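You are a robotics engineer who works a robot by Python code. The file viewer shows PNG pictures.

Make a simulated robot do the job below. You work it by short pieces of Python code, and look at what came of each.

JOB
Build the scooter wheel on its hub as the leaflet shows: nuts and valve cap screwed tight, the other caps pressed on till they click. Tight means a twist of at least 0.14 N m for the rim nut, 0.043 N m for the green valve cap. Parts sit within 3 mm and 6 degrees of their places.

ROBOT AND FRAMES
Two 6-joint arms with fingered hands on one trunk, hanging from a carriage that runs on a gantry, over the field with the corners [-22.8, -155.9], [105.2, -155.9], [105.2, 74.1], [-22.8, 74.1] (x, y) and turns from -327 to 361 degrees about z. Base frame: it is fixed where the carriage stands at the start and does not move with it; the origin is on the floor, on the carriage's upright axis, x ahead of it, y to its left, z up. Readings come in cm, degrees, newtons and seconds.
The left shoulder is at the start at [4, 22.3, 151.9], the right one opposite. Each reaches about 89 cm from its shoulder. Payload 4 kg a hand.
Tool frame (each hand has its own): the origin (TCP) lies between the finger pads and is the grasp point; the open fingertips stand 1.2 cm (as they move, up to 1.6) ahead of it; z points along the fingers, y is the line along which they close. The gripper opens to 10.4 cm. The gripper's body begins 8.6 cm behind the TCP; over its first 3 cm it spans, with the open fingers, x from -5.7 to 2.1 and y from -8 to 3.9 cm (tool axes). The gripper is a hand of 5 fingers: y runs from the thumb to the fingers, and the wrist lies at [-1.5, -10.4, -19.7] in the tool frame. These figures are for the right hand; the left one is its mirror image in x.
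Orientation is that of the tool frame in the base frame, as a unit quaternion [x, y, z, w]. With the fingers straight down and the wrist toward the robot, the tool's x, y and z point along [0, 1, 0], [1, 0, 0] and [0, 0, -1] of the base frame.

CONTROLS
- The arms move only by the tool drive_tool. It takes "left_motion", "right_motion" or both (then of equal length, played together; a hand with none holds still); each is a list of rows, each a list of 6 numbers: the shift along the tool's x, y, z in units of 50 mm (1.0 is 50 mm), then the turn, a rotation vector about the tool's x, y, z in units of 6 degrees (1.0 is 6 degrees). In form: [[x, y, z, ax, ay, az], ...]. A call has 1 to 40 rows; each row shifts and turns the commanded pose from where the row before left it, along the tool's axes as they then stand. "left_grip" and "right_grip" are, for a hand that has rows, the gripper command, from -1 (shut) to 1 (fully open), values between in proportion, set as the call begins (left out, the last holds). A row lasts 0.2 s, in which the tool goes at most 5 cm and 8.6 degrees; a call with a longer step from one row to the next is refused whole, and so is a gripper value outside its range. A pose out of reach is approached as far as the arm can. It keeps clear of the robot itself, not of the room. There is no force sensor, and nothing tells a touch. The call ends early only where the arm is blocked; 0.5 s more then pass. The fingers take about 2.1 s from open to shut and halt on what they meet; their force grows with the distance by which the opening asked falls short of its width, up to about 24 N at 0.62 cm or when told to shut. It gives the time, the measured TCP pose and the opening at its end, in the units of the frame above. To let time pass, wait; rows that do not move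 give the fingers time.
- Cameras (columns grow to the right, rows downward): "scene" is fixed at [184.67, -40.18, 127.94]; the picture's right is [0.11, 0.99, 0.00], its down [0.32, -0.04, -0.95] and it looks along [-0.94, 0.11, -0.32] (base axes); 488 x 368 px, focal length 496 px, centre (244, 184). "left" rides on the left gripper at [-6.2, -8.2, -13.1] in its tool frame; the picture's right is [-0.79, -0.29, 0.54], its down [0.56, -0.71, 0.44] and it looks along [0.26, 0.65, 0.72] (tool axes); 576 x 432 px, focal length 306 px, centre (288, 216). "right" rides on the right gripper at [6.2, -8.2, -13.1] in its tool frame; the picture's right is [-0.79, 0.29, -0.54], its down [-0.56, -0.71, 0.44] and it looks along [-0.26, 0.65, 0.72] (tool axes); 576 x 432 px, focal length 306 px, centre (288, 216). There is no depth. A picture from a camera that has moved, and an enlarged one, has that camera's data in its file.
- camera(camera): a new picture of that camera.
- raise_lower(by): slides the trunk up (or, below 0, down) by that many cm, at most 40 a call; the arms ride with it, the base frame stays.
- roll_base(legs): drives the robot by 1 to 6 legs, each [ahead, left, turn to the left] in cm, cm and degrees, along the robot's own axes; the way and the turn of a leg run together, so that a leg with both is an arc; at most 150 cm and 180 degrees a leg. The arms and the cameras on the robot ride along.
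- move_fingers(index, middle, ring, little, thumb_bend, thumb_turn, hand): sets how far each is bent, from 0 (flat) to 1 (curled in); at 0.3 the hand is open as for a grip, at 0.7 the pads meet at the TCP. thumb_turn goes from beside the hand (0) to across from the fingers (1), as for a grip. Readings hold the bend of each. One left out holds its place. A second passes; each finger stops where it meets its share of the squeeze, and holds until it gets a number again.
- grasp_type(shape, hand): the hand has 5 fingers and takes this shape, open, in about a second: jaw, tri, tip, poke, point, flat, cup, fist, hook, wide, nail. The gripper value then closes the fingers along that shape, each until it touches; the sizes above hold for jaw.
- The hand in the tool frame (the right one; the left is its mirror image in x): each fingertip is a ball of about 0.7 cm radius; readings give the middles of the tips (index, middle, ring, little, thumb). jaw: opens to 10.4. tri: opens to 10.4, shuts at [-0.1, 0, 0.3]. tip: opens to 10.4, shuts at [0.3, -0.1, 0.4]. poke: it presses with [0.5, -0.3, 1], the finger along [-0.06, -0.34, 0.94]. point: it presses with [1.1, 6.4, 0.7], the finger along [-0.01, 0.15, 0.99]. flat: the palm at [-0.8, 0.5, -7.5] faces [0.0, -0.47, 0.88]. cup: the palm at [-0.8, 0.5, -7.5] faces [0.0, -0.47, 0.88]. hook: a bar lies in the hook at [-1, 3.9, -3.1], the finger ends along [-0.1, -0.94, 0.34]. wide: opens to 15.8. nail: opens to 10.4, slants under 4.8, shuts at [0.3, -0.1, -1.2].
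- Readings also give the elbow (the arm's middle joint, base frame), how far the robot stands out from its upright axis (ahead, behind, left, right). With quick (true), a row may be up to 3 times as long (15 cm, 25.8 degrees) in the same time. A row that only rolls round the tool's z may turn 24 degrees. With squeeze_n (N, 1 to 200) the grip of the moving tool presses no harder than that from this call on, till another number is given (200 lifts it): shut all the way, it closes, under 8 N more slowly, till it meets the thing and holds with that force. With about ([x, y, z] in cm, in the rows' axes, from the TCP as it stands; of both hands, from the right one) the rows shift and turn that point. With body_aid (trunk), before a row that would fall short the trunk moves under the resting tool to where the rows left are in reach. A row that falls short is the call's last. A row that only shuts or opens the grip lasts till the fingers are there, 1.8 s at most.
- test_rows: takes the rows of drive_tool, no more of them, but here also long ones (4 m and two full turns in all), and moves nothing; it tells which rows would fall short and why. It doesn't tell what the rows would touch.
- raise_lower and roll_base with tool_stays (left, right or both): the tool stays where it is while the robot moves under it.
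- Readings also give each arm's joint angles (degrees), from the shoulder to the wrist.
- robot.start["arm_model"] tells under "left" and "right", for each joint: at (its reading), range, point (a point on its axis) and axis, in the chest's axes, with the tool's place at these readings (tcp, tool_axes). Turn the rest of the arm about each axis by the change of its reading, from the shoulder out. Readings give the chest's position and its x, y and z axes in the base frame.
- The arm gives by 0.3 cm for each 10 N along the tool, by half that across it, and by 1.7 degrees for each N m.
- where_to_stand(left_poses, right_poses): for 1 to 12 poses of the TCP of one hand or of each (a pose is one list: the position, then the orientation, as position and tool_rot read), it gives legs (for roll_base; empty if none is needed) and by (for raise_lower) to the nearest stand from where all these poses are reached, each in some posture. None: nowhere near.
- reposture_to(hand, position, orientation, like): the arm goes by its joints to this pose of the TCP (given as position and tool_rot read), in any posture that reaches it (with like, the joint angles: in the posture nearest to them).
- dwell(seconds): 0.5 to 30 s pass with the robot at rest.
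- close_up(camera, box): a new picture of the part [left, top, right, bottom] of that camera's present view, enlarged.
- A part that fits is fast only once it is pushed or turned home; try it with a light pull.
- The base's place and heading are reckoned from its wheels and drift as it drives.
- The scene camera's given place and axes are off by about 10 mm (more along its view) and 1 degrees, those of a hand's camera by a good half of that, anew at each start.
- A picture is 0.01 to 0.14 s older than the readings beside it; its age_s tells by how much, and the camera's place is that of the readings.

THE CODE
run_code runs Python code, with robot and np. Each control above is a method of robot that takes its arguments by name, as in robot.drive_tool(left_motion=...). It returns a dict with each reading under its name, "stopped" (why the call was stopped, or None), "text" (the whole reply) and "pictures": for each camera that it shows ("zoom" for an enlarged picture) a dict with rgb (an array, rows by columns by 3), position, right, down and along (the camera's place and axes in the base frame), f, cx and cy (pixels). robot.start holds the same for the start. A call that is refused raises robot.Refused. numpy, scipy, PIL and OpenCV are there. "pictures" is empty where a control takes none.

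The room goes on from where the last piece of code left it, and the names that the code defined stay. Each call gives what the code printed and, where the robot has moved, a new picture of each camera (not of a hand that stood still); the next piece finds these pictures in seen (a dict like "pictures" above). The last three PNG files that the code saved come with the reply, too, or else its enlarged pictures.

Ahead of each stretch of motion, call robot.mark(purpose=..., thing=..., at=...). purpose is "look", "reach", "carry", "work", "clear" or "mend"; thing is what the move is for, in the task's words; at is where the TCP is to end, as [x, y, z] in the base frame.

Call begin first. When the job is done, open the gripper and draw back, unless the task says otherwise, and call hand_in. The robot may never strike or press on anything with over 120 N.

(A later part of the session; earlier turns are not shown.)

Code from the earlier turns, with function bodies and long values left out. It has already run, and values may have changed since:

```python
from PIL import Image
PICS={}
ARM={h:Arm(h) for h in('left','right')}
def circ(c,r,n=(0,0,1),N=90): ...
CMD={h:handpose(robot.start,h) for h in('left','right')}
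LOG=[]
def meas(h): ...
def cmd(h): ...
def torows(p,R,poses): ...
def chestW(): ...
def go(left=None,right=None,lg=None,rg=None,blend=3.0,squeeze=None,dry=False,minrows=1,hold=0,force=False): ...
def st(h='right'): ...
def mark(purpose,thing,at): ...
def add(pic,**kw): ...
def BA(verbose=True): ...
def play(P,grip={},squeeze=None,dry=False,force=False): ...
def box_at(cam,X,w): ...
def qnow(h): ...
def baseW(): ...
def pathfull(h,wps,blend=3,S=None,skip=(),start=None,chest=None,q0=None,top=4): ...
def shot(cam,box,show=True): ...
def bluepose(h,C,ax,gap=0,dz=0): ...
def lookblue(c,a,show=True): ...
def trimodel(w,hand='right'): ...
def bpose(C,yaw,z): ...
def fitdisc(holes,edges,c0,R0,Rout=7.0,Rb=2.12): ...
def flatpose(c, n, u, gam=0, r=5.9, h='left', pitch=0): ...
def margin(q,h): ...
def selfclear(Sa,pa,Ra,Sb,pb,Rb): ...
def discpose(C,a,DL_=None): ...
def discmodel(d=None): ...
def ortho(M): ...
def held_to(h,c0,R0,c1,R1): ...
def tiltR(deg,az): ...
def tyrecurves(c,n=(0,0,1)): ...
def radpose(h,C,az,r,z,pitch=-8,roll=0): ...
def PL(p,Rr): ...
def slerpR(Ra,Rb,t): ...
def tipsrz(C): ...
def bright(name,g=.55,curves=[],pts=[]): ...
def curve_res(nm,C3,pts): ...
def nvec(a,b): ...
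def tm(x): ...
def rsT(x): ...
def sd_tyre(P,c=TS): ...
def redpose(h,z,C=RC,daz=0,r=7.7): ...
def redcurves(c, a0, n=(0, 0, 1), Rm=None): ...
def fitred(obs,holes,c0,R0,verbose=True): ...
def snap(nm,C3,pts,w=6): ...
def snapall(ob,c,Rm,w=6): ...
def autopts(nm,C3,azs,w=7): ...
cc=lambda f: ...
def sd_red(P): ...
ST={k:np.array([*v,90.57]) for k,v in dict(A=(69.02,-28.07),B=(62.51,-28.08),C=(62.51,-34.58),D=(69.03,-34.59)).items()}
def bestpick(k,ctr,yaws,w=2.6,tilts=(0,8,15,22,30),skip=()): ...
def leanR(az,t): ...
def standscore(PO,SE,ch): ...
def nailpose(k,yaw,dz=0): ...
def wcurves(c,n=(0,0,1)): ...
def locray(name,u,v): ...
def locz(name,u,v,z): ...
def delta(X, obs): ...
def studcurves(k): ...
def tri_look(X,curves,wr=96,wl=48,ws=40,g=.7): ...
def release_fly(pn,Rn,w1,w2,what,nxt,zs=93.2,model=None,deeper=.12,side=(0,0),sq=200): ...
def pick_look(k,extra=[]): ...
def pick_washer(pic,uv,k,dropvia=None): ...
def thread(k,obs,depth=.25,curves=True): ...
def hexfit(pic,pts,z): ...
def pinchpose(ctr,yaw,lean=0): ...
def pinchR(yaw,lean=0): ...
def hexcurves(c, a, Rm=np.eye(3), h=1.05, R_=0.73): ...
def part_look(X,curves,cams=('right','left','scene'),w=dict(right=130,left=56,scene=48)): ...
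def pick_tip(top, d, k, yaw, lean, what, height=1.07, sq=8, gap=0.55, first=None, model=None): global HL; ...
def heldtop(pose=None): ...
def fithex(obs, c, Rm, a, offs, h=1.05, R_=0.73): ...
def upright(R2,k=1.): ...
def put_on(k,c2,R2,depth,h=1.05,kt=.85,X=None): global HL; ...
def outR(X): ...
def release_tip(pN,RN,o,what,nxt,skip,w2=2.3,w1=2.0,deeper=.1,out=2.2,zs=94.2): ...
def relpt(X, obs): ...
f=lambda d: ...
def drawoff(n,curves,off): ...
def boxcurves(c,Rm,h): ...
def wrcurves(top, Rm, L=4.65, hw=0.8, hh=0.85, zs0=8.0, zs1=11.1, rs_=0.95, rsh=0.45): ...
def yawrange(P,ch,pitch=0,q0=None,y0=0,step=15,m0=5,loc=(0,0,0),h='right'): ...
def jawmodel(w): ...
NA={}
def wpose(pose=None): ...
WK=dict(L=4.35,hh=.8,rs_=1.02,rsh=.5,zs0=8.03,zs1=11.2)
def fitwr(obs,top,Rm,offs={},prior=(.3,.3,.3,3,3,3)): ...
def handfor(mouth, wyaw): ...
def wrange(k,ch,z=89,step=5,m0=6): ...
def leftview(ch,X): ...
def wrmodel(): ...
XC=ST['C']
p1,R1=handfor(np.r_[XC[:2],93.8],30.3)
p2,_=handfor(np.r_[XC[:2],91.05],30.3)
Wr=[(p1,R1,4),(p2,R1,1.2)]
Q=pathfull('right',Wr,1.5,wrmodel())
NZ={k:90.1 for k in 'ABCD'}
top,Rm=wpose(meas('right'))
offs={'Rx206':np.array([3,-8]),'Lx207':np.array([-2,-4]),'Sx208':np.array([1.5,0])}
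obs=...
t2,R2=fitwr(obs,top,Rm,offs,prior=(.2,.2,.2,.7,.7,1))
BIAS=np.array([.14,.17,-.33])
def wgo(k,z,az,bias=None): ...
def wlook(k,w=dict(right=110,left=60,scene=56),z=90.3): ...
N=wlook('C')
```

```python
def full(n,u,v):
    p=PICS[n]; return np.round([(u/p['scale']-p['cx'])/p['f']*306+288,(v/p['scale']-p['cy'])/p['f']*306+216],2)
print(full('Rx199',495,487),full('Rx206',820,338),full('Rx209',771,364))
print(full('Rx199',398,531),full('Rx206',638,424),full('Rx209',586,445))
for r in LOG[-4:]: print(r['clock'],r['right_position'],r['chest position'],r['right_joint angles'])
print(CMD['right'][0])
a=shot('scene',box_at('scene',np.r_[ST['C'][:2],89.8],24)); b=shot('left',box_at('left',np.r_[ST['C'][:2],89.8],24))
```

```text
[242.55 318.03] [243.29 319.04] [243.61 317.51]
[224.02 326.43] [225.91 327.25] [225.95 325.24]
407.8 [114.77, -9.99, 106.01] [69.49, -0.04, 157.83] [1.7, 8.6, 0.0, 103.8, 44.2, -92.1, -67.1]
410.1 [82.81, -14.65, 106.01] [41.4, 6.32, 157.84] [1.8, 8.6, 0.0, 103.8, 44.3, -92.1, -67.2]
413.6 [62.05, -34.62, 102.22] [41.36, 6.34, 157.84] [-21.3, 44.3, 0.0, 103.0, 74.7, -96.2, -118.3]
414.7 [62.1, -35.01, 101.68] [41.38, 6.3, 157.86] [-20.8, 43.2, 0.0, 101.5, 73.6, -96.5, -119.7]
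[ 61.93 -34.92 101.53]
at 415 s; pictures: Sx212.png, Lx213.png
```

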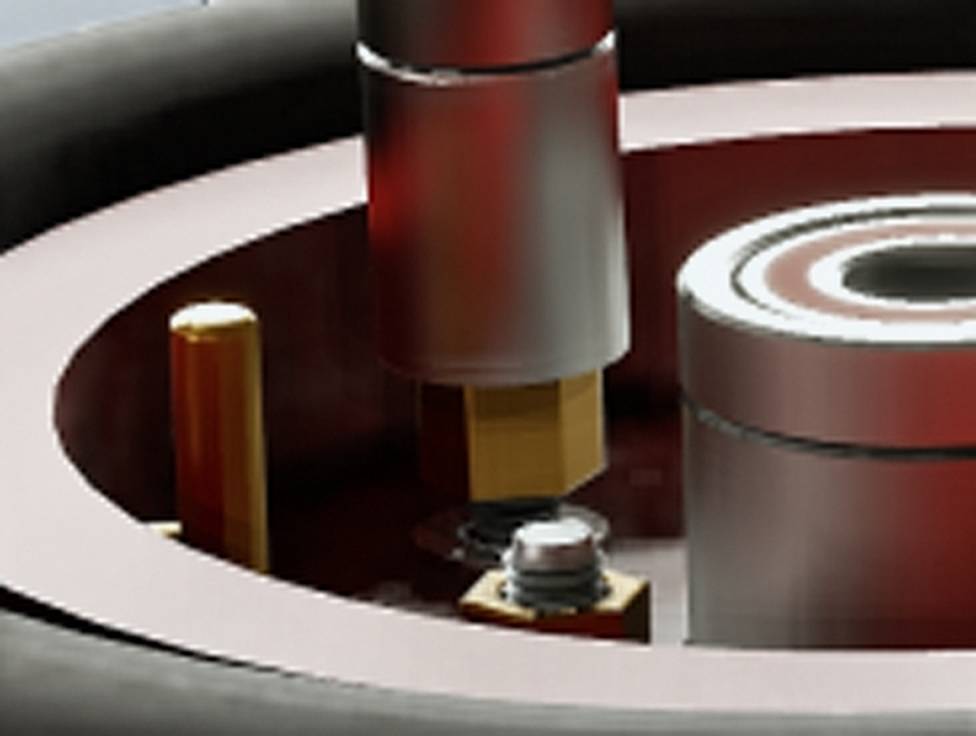

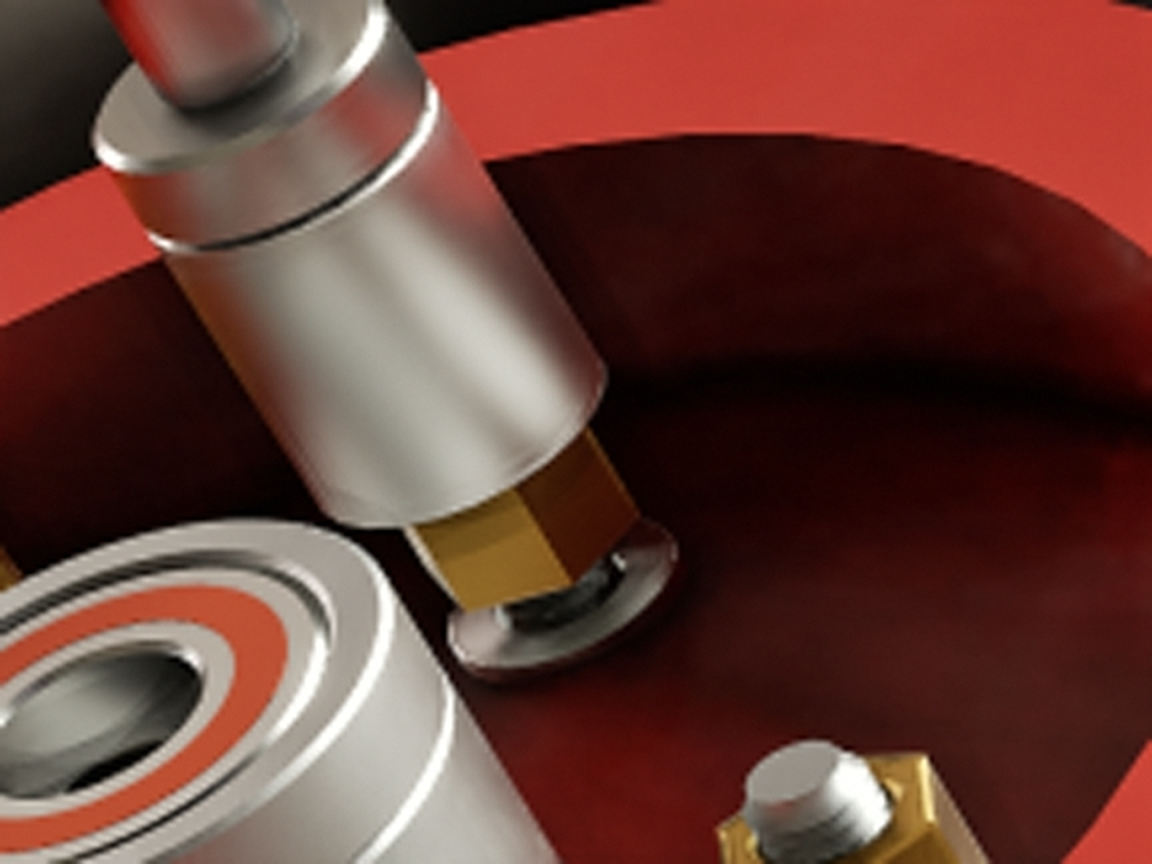

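```python
def wturn(k,a0,a1,z0,z1,b0=None,b1=None,step=7.5,hold=1,ease=True):
    b0=BIAS if b0 is None else np.array(b0); b1=b0 if b1 is None else np.array(b1)
    n=int(np.ceil(abs(a1-a0)/step)); 
    w=np.ones(n+2); w[0]=w[-1]=.4
    if not ease or n<3: w=np.ones(max(n,1))
    T=np.cumsum(w)/w.sum()
    P=[wgo(k,z0+(z1-z0)*t,a0+(a1-a0)*t,b0+(b1-b0)*t) for t in T]
    play({'right':P+[P[-1]]*hold}); st('right')
B0=BIAS.copy(); B1=np.array([.18,.12,0])
wturn('C',30.3,-9.7,89.75,89.8,B0,B1,step=5); BIAS=B1
N=wlook('C')
```

```text
right t 417.3 pos [ 62.08 -34.52 101.51] err [ 0.1  -0.08  0.26] roterr [ 0.08 -0.33 -0.38] w 0.89 bend [0.67, 0.67, 0.69, 0.71, 0.63, 1.0] 
  tips [[0.61, 1.08, 0.42], [-1.06, 1.11, 0.43], [-2.65, 0.87, -0.03], [-4.43, 0.55, -1.33], [-0.14, -1.66, 0.32]] q [-35.5, 56.3, 0.0, 104.8, 91.7, -58.9, -93.2]
mouth by readings [ 62.48 -34.78  89.98] tilt [-0.33 -0.08] az -10.1
['Rx214', 'Lx215', 'Sx216'] [[579.0, 421.0], [523.0, 453.0], [498.0, 378.0]]
at 417 s; pictures: scene, right, Rx214.png, Lx215.png, Sx216.png
```

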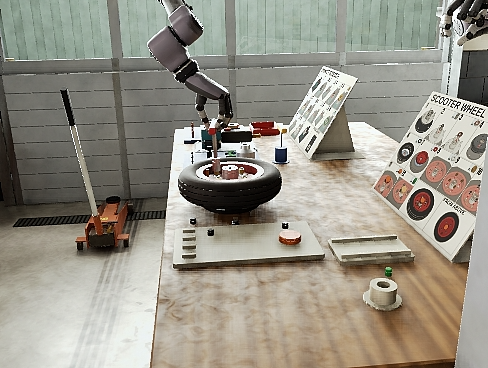

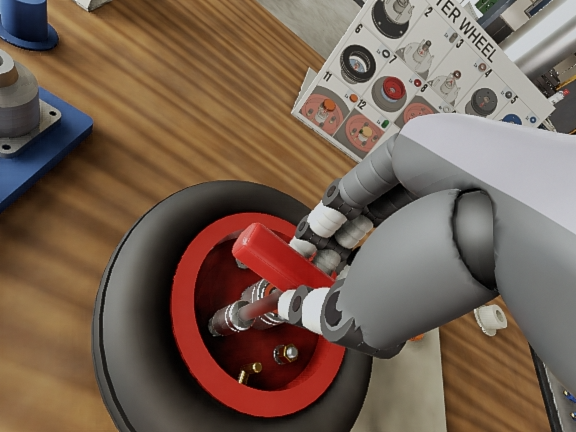

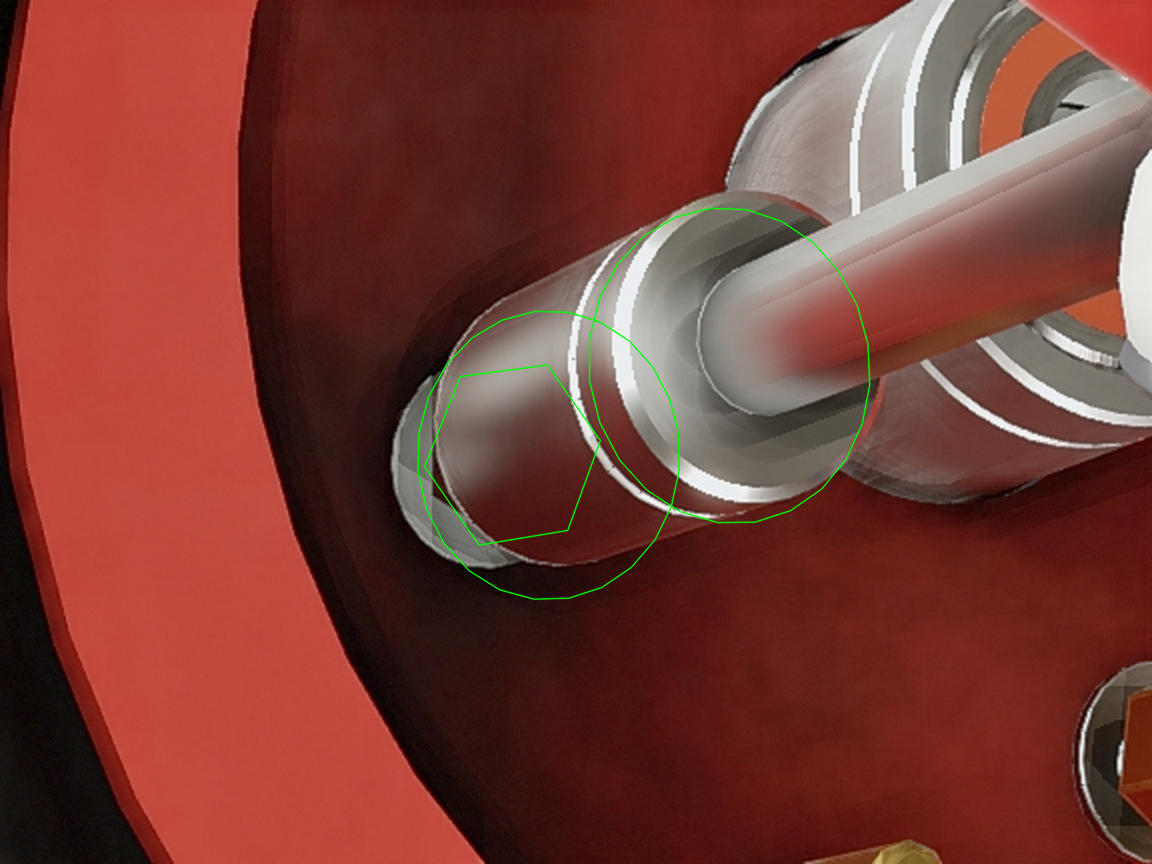

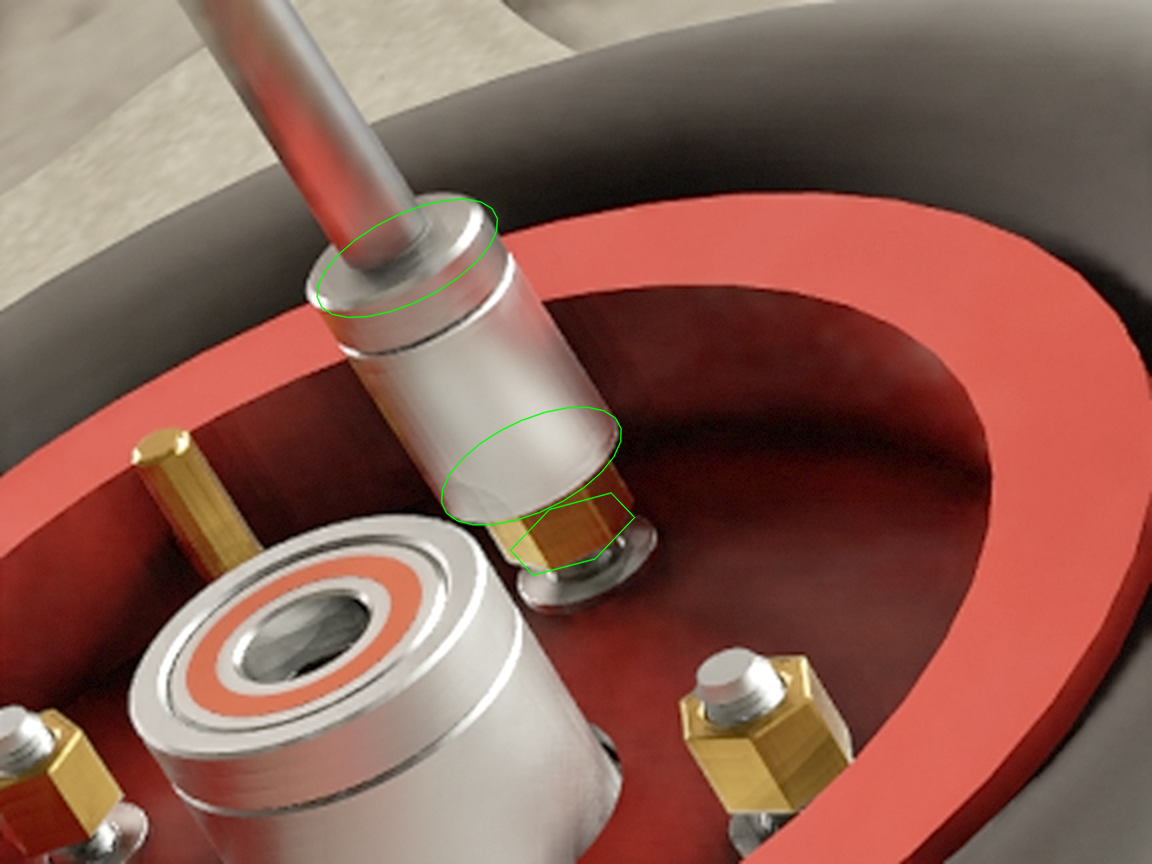

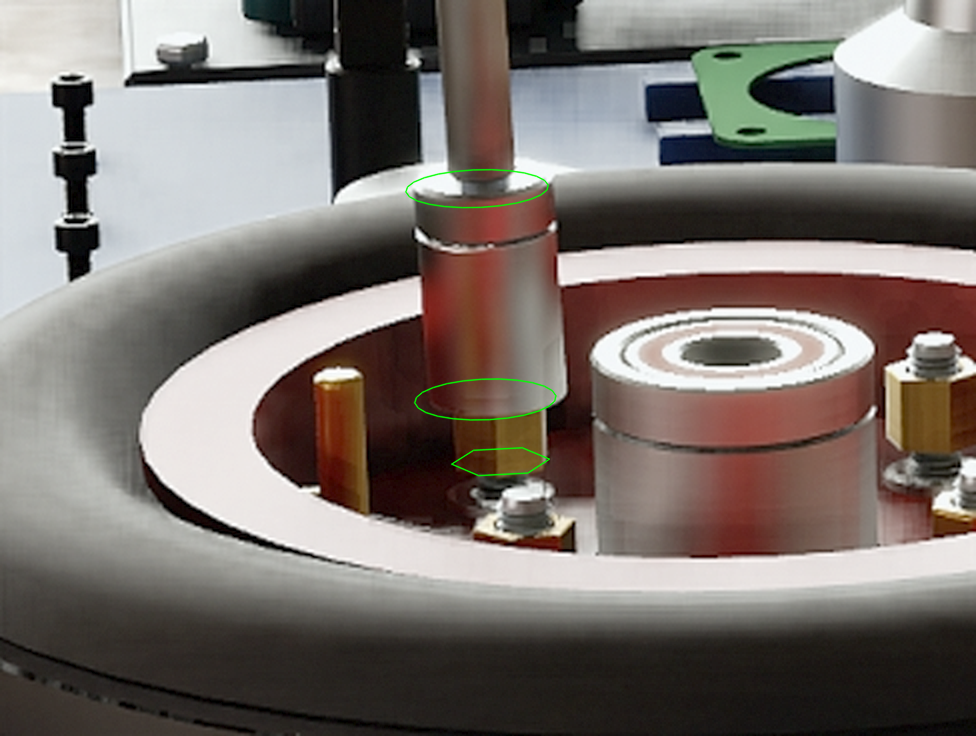

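```python
B1=np.array([.1,.0,0])
wturn('C',-9.7,-119.7,89.8,89.75,BIAS,B1); BIAS=B1
N=wlook('C')
```

```text
right t 421.3 pos [ 62.81 -34.41 101.55] err [ 0.04 -0.04  0.35] roterr [ 0.25 -0.51 -0.1 ] w 0.9 bend [0.66, 0.67, 0.68, 0.71, 0.63, 1.0] 
  tips [[0.61, 1.08, 0.42], [-1.06, 1.11, 0.43], [-2.66, 0.94, 0.01], [-4.43, 0.55, -1.33], [-0.03, -1.47, 0.31]] q [-49.3, 26.5, 0.0, 111.6, -17.7, -33.7, 61.7]
mouth by readings [ 62.54 -34.58  90.01] tilt [-0.51 -0.25] az -119.8
['Rx217', 'Lx218', 'Sx219'] [[576.0, 438.0], [522.0, 453.0], [498.0, 378.0]]
at 421 s; pictures: scene, right, Rx217.png, Lx218.png, Sx219.png
```

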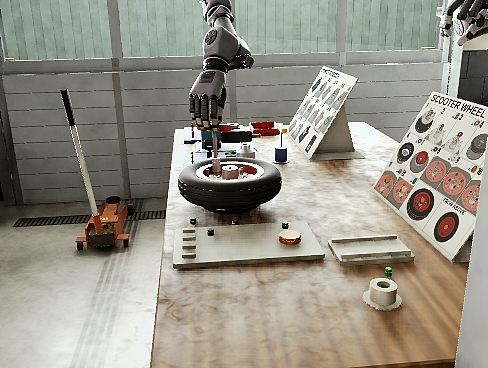

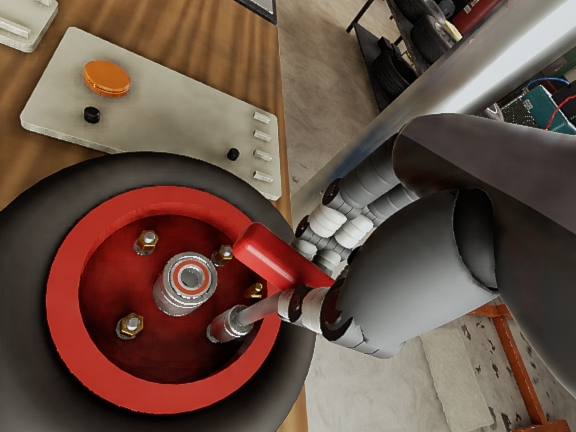

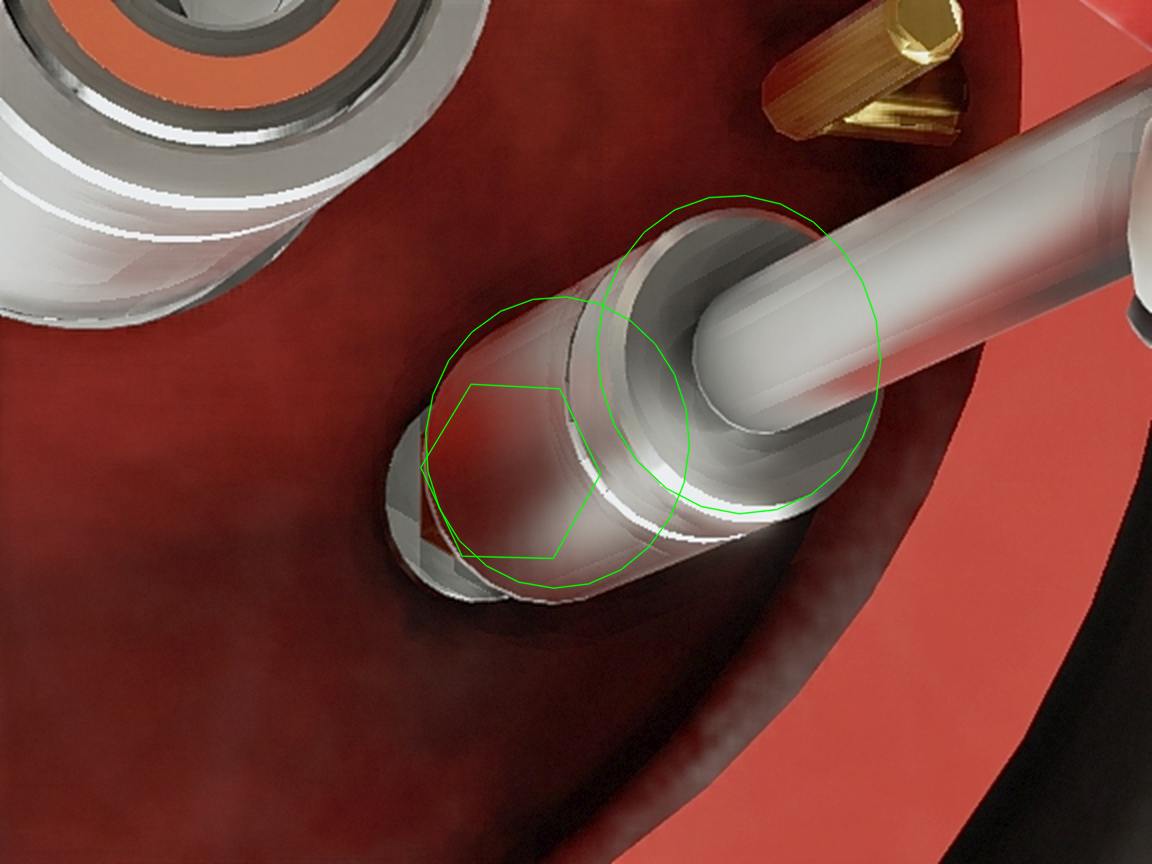

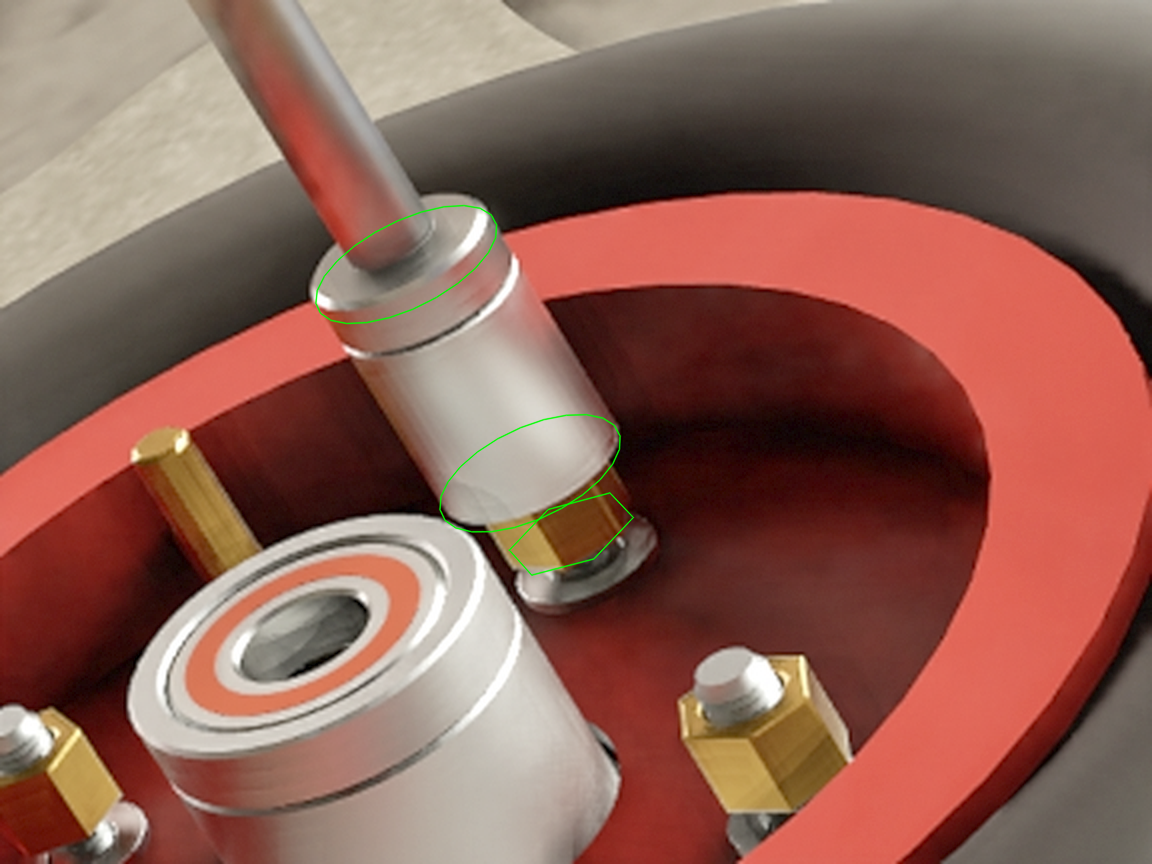

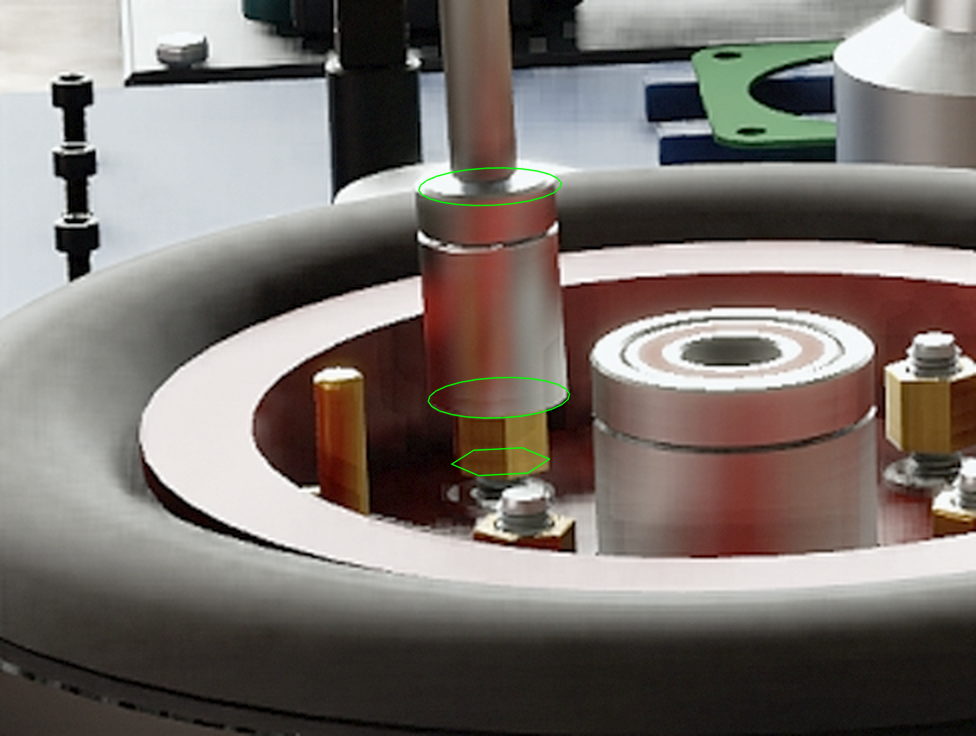

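```python
def crop(n,box,k=3,g=.6):
    p=PICS[n]; s=p['scale']; im=Image.fromarray(p['rgb']).resize((p['rgb'].shape[1]*s,p['rgb'].shape[0]*s),Image.LANCZOS).crop(box); im=im.resize((im.width*k,im.height*k),Image.LANCZOS)
    return (255*(np.array(im)/255.)**g).astype(np.uint8)
Image.fromarray(np.hstack([crop(n,(410,170,580,520),2) for n in('Sx211','Sx216','Sx219')])).save('cmpS.png')
Image.fromarray(np.hstack([crop(n,(460,420,680,630),2) for n in('Lx210','Lx215','Lx218')])).save('cmpL.png')
a=shot('scene',[372,160,452,225])
```

```text
at 421 s; pictures: cmpS.png, cmpL.png, Sx220.png
```

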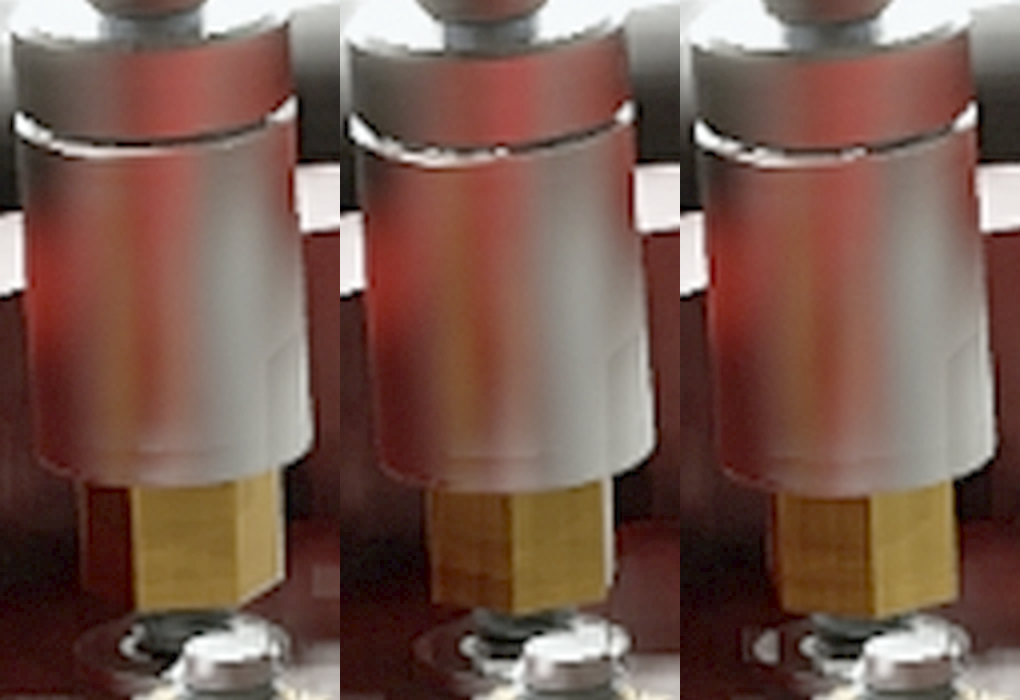

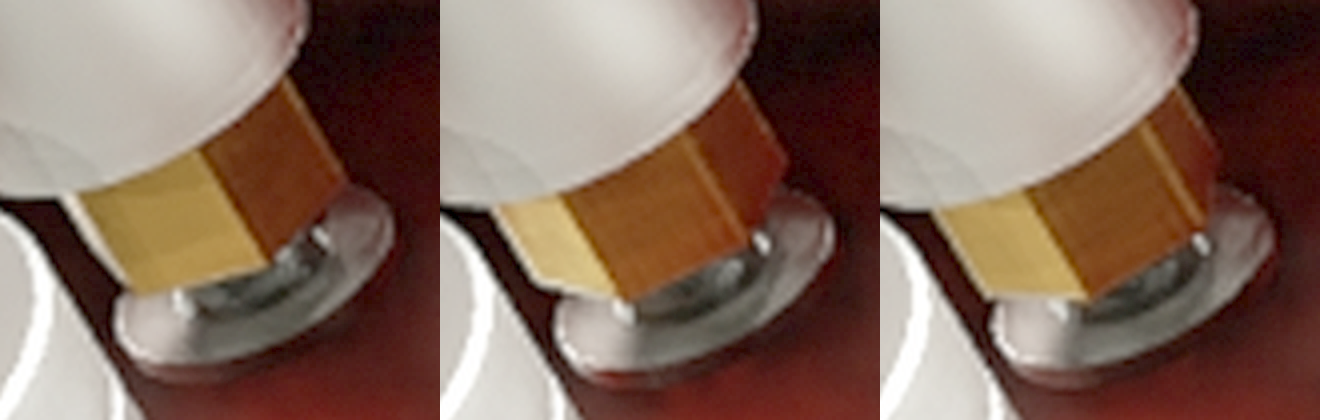

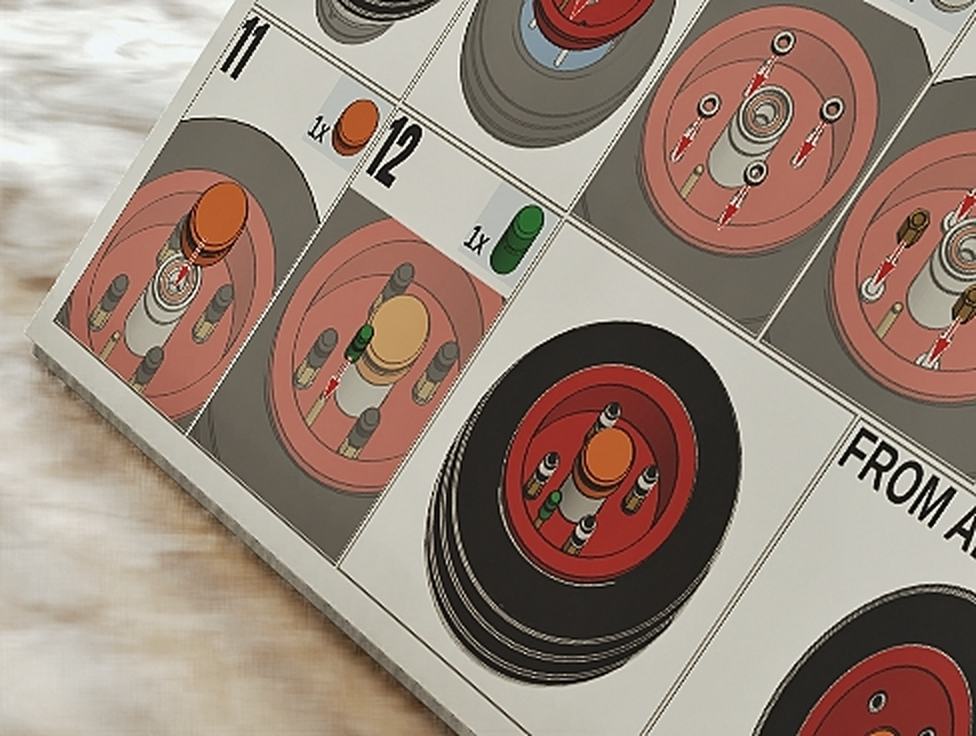

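```python
B1=np.array([.05,.0,0])
wturn('C',-119.7,-224.7,89.75,89.75,BIAS,B1); BIAS=B1
N=wlook('C')
Image.fromarray(np.hstack([crop(n,(410,170,580,520),2) for n in('Sx211','Sx216','Sx219',N[2])])).save('cmpS.png')
```

```text
right t 424.9 pos [ 62.55 -35.05 101.5 ] err [-0.01 -0.04  0.3 ] roterr [ 0.12 -0.29  0.09] w 0.9 bend [0.66, 0.67, 0.69, 0.71, 0.63, 1.0] 
  tips [[0.61, 1.08, 0.42], [-1.06, 1.11, 0.43], [-2.66, 0.94, 0.01], [-4.43, 0.63, -1.13], [0.02, -1.62, 0.33]] q [-20.1, 8.9, 0.0, 103.5, -20.5, -106.7, 128.6]
mouth by readings [ 62.49 -34.61  89.97] tilt [-0.29 -0.12] az 135.4
['Rx221', 'Lx222', 'Sx223'] [[590.0, 450.0], [521.0, 452.0], [498.0, 378.0]]
at 425 s; pictures: scene, right, Lx222.png, Sx223.png, cmpS.png
```

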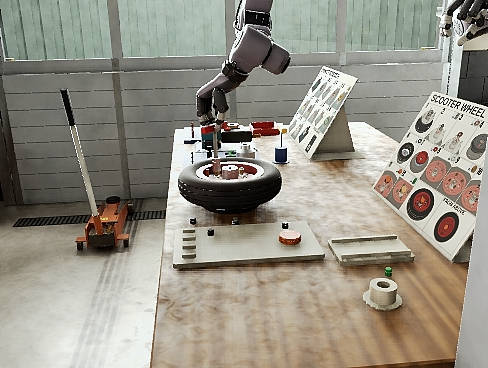

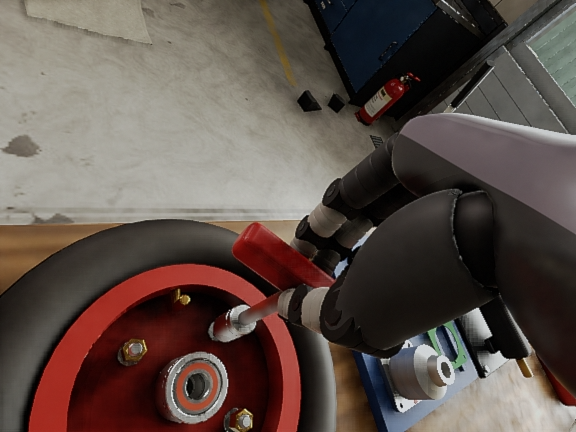

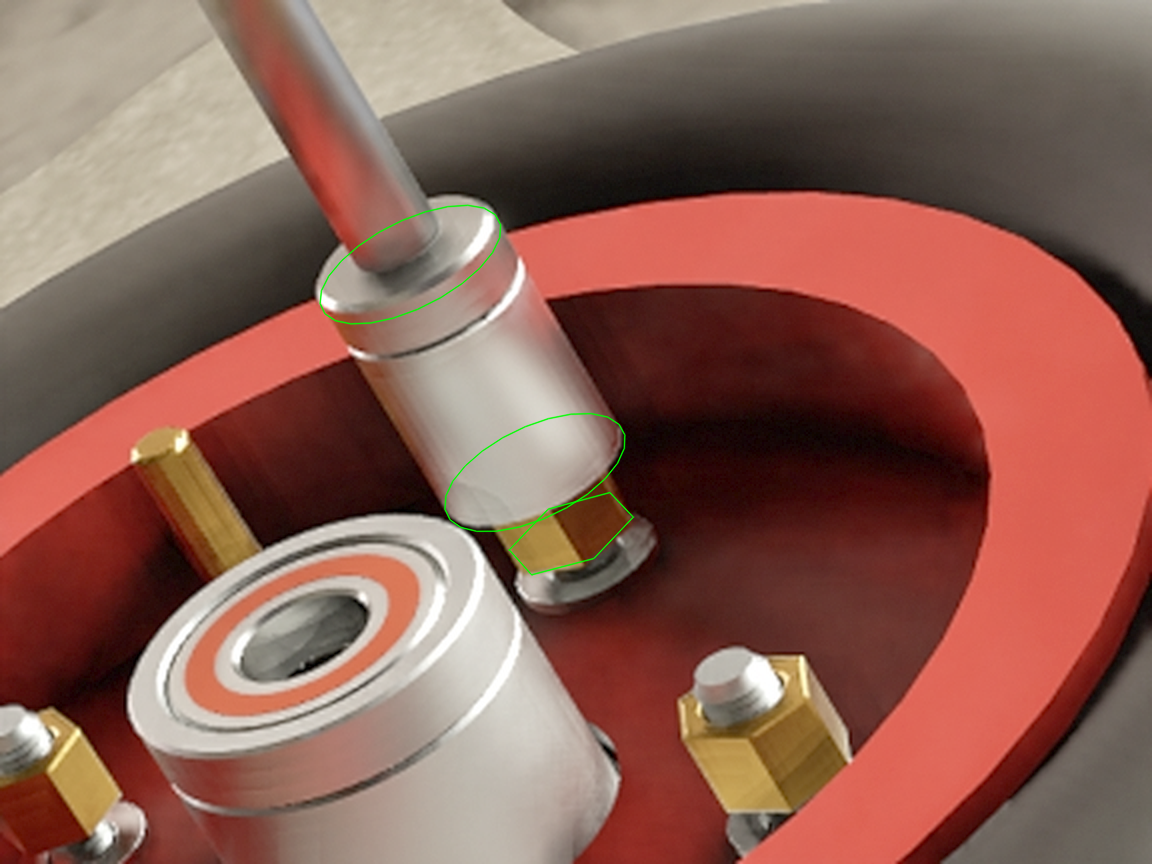

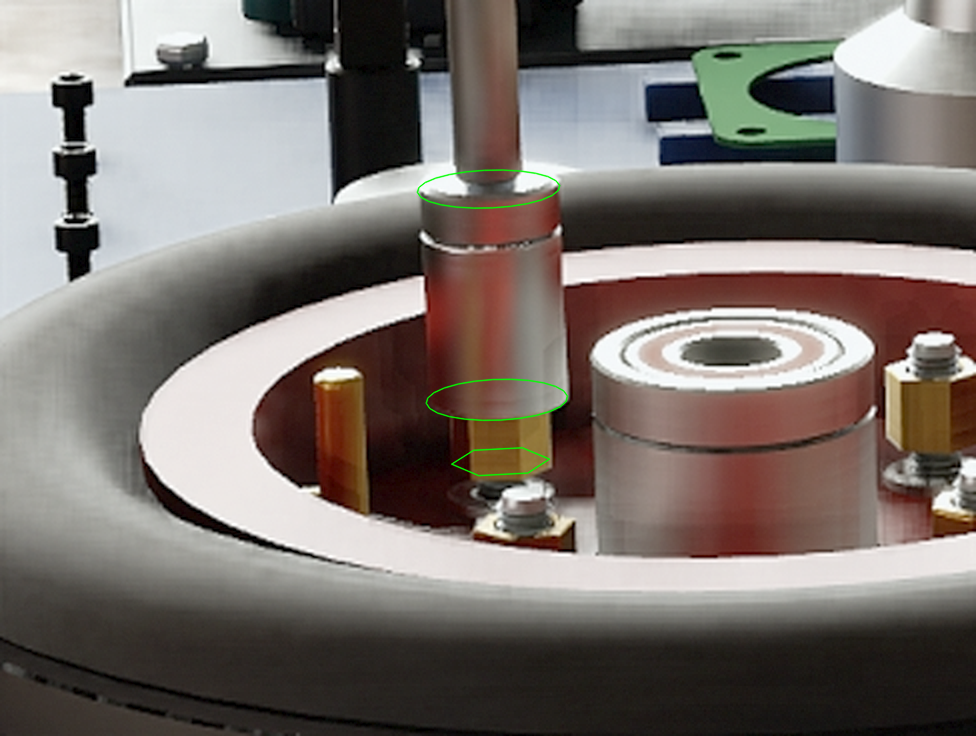

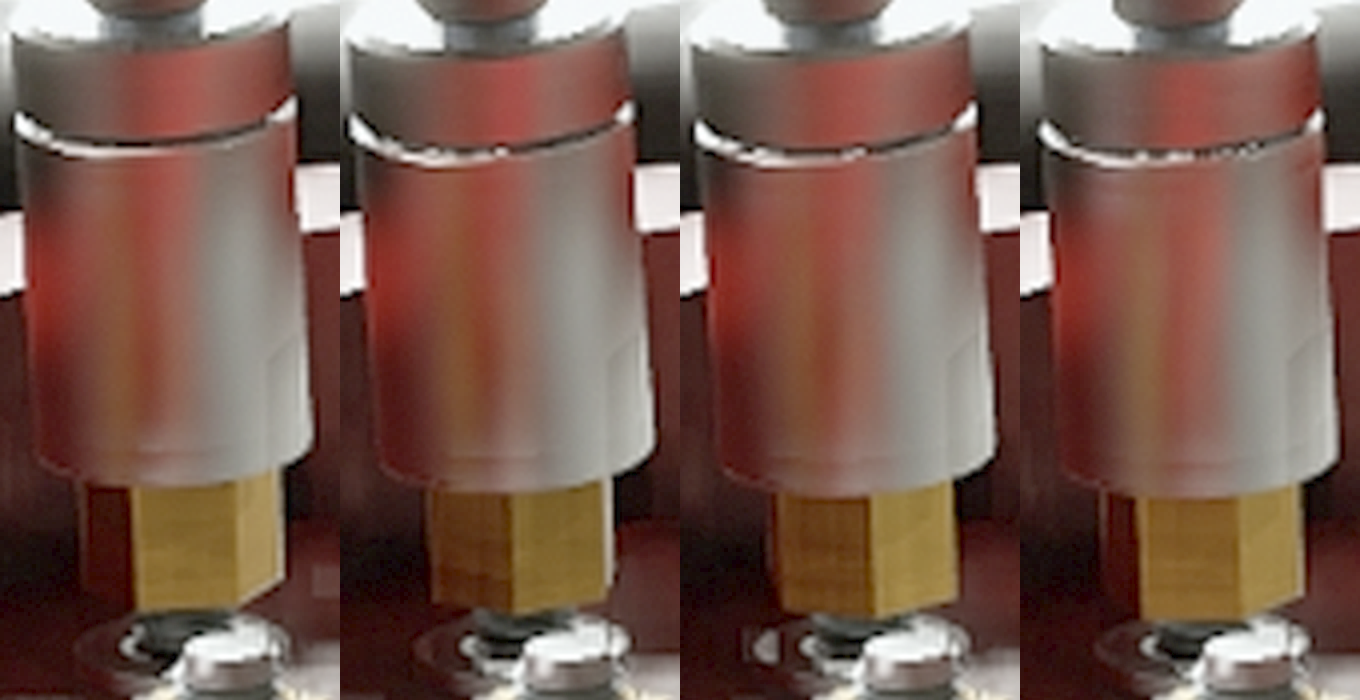

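```python
def qalong(k,azs,z=89.8,q0=None):
    c,C=chestW(); q=qnow('right') if q0 is None else q0; out=[]
    for a in azs:
        p,Rr=wgo(k,z,a); q,e=ARM['right'].ik(C.T@(p-c),C.T@Rr,q,40); out.append((a,q.round(),round(e,2),round(margin(q,'right'))))
    return out
o=qalong('C',np.arange(-225,56,5.))
for r in o[:2]+o[-7:]: print(r)
o=qalong('C',np.arange(-225,-246,-5.))
for r in o: print(r)
P=[wgo('C',90.9,a) for a in np.linspace(-224.7,48.8,36)]
t=robot.test_rows(right_motion=torows(*cmd('right'),P)); print(t['text'])
```

```text
(np.float64(-225.0), array([ -20.,    9.,  103.,  -21., -107.,  129.]), 0.0, 8)
(np.float64(-220.0), array([ -21.,    8.,  103.,  -23., -104.,  125.]), 0.0, 11)
(np.float64(25.0), array([ -21.,   44.,  101.,   75.,  -93., -116.]), 0.0, 22)
(np.float64(30.0), array([ -20.,   42.,  101.,   72.,  -97., -120.]), 0.0, 18)
(np.float64(35.0), array([ -19.,   40.,  101.,   69., -101., -123.]), 0.0, 14)
(np.float64(40.0), array([ -17.,   38.,  101.,   65., -105., -127.]), 0.0, 10)
(np.float64(45.0), array([ -16.,   36.,  101.,   61., -109., -132.]), 0.0, 6)
(np.float64(50.0), array([ -15.,   34.,  100.,   57., -112., -136.]), 0.0, 3)
(np.float64(55.0), array([ -15.,   32.,  100.,   53., -115., -141.]), 0.0, 0)
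(np.float64(-225.0), array([ -20.,    9.,  103.,  -21., -107.,  129.]), 0.0, 8)
(np.float64(-230.0), array([ -19.,    9.,  102.,  -18., -109.,  133.]), 0.0, 6)
(np.float64(-235.0), array([ -17.,   10.,  101.,  -15., -112.,  138.]), 0.0, 3)
(np.float64(-240.0), array([ -16.,   11.,  101.,  -12., -115.,  143.]), 0.0, 0)
(np.float64(-245.0), array([ -15.,   12.,  100.,   -8., -115.,  148.]), np.float64(0.98), 0)
every row is in reach
right fingertips at the last pose, as now bent (base frame): [[60.8, -34.7, 101.9], [61.8, -33.4, 101.9], [62.8, -32.1, 102.3], [64.1, -30.9, 103.5], [63.4, -35.8, 102.0]]
at 425 s; pictures: scene
```

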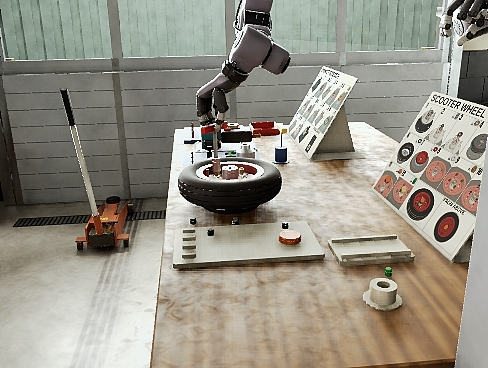

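```python
b0,h0=baseW()
for z in (157.8,160,162.5):
    print(z,[wrange(k,(b0[0],b0[1],z,h0),z=89.5,step=3,m0=4) for k in 'ABCD'])
```

```text
157.8 [[-230, 30, 260, 39], [-233, 39, 272, 30], [-230, 48, 278, 18], [-230, 36, 266, 29]]
160 [[-236, 33, 269, 37], [-239, 42, 281, 28], [-239, 48, 287, 20], [-239, 39, 278, 29]]
162.5 [[-245, 39, 284, 33], [-248, 45, 293, 26], [-251, 54, 305, 20], [-251, 45, 296, 28]]
at 425 s; pictures: none, as the robot has not moved
```

```python
def wback(k,a0,a1,z0,zt,z1,b1=None,zup=90.9,step=8.3,hold=2,k1=None):
    # lift off (nut top at zt), wind back, come down to z1
    b0=BIAS; b1=b0 if b1 is None else np.array(b1); k1=k1 or k
    P=[]; n0=max(1,int(np.ceil((zt+.3-z0)/.55)))
    for t in np.arange(1,n0+1)/n0: P.append(wgo(k,z0+(zt+.3-z0)*t,a0,b0))
    n=int(np.ceil(abs(a1-a0)/step)); w=np.ones(n+2); w[0]=w[-1]=.35; w[1]=w[-2]=.75; T=np.cumsum(w)/w.sum()
    for i,t in enumerate(T):
        z=min(zup,zt+.3+(i+1)*.3,max(z1,zt+.45)+(len(T)-1-i)*.12)
        P.append(wgo(k,z,a0+(a1-a0)*t,b0+(b1-b0)*t))
    zz=max(z1,zt+.45); n1=int(np.ceil((zz-z1)/.25))
    if n1: P.append(P[-1])
    for t in np.arange(1,n1+1)/max(n1,1): P.append(wgo(k,zz+(z1-zz)*t,a1,b1))
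    play({'right':P+[P[-1]]*hold}); st('right')
NZ['C']=90.02; NA['C']=18.8
B1=np.array([.12,.05,0])
wback('C',-224.7,48.,89.75,90.02,90.45,B1); BIAS=B1
N=wlook('C')
```

```text
right t 433.6 pos [ 62.14 -34.69 101.83] err [ 0.17  0.09 -0.07] roterr [ 0.47 -0.17 -0.29] w 0.79 bend [0.66, 0.67, 0.68, 0.71, 0.63, 1.0] 
  tips [[0.61, 1.08, 0.42], [-1.06, 1.11, 0.43], [-2.67, 1.01, 0.12], [-4.48, 0.66, -1.29], [0.02, -1.62, 0.33]] q [-16.6, 36.5, 0.0, 102.0, 61.3, -110.1, -133.1]
mouth by readings [ 62.59 -34.46  90.3 ] tilt [-0.18 -0.47] az 47.7
['Rx224', 'Lx225', 'Sx226'] [[581.0, 438.0], [518.0, 451.0], [498.0, 378.0]]
at 434 s; pictures: scene, right, Rx224.png, Lx225.png, Sx226.png
```

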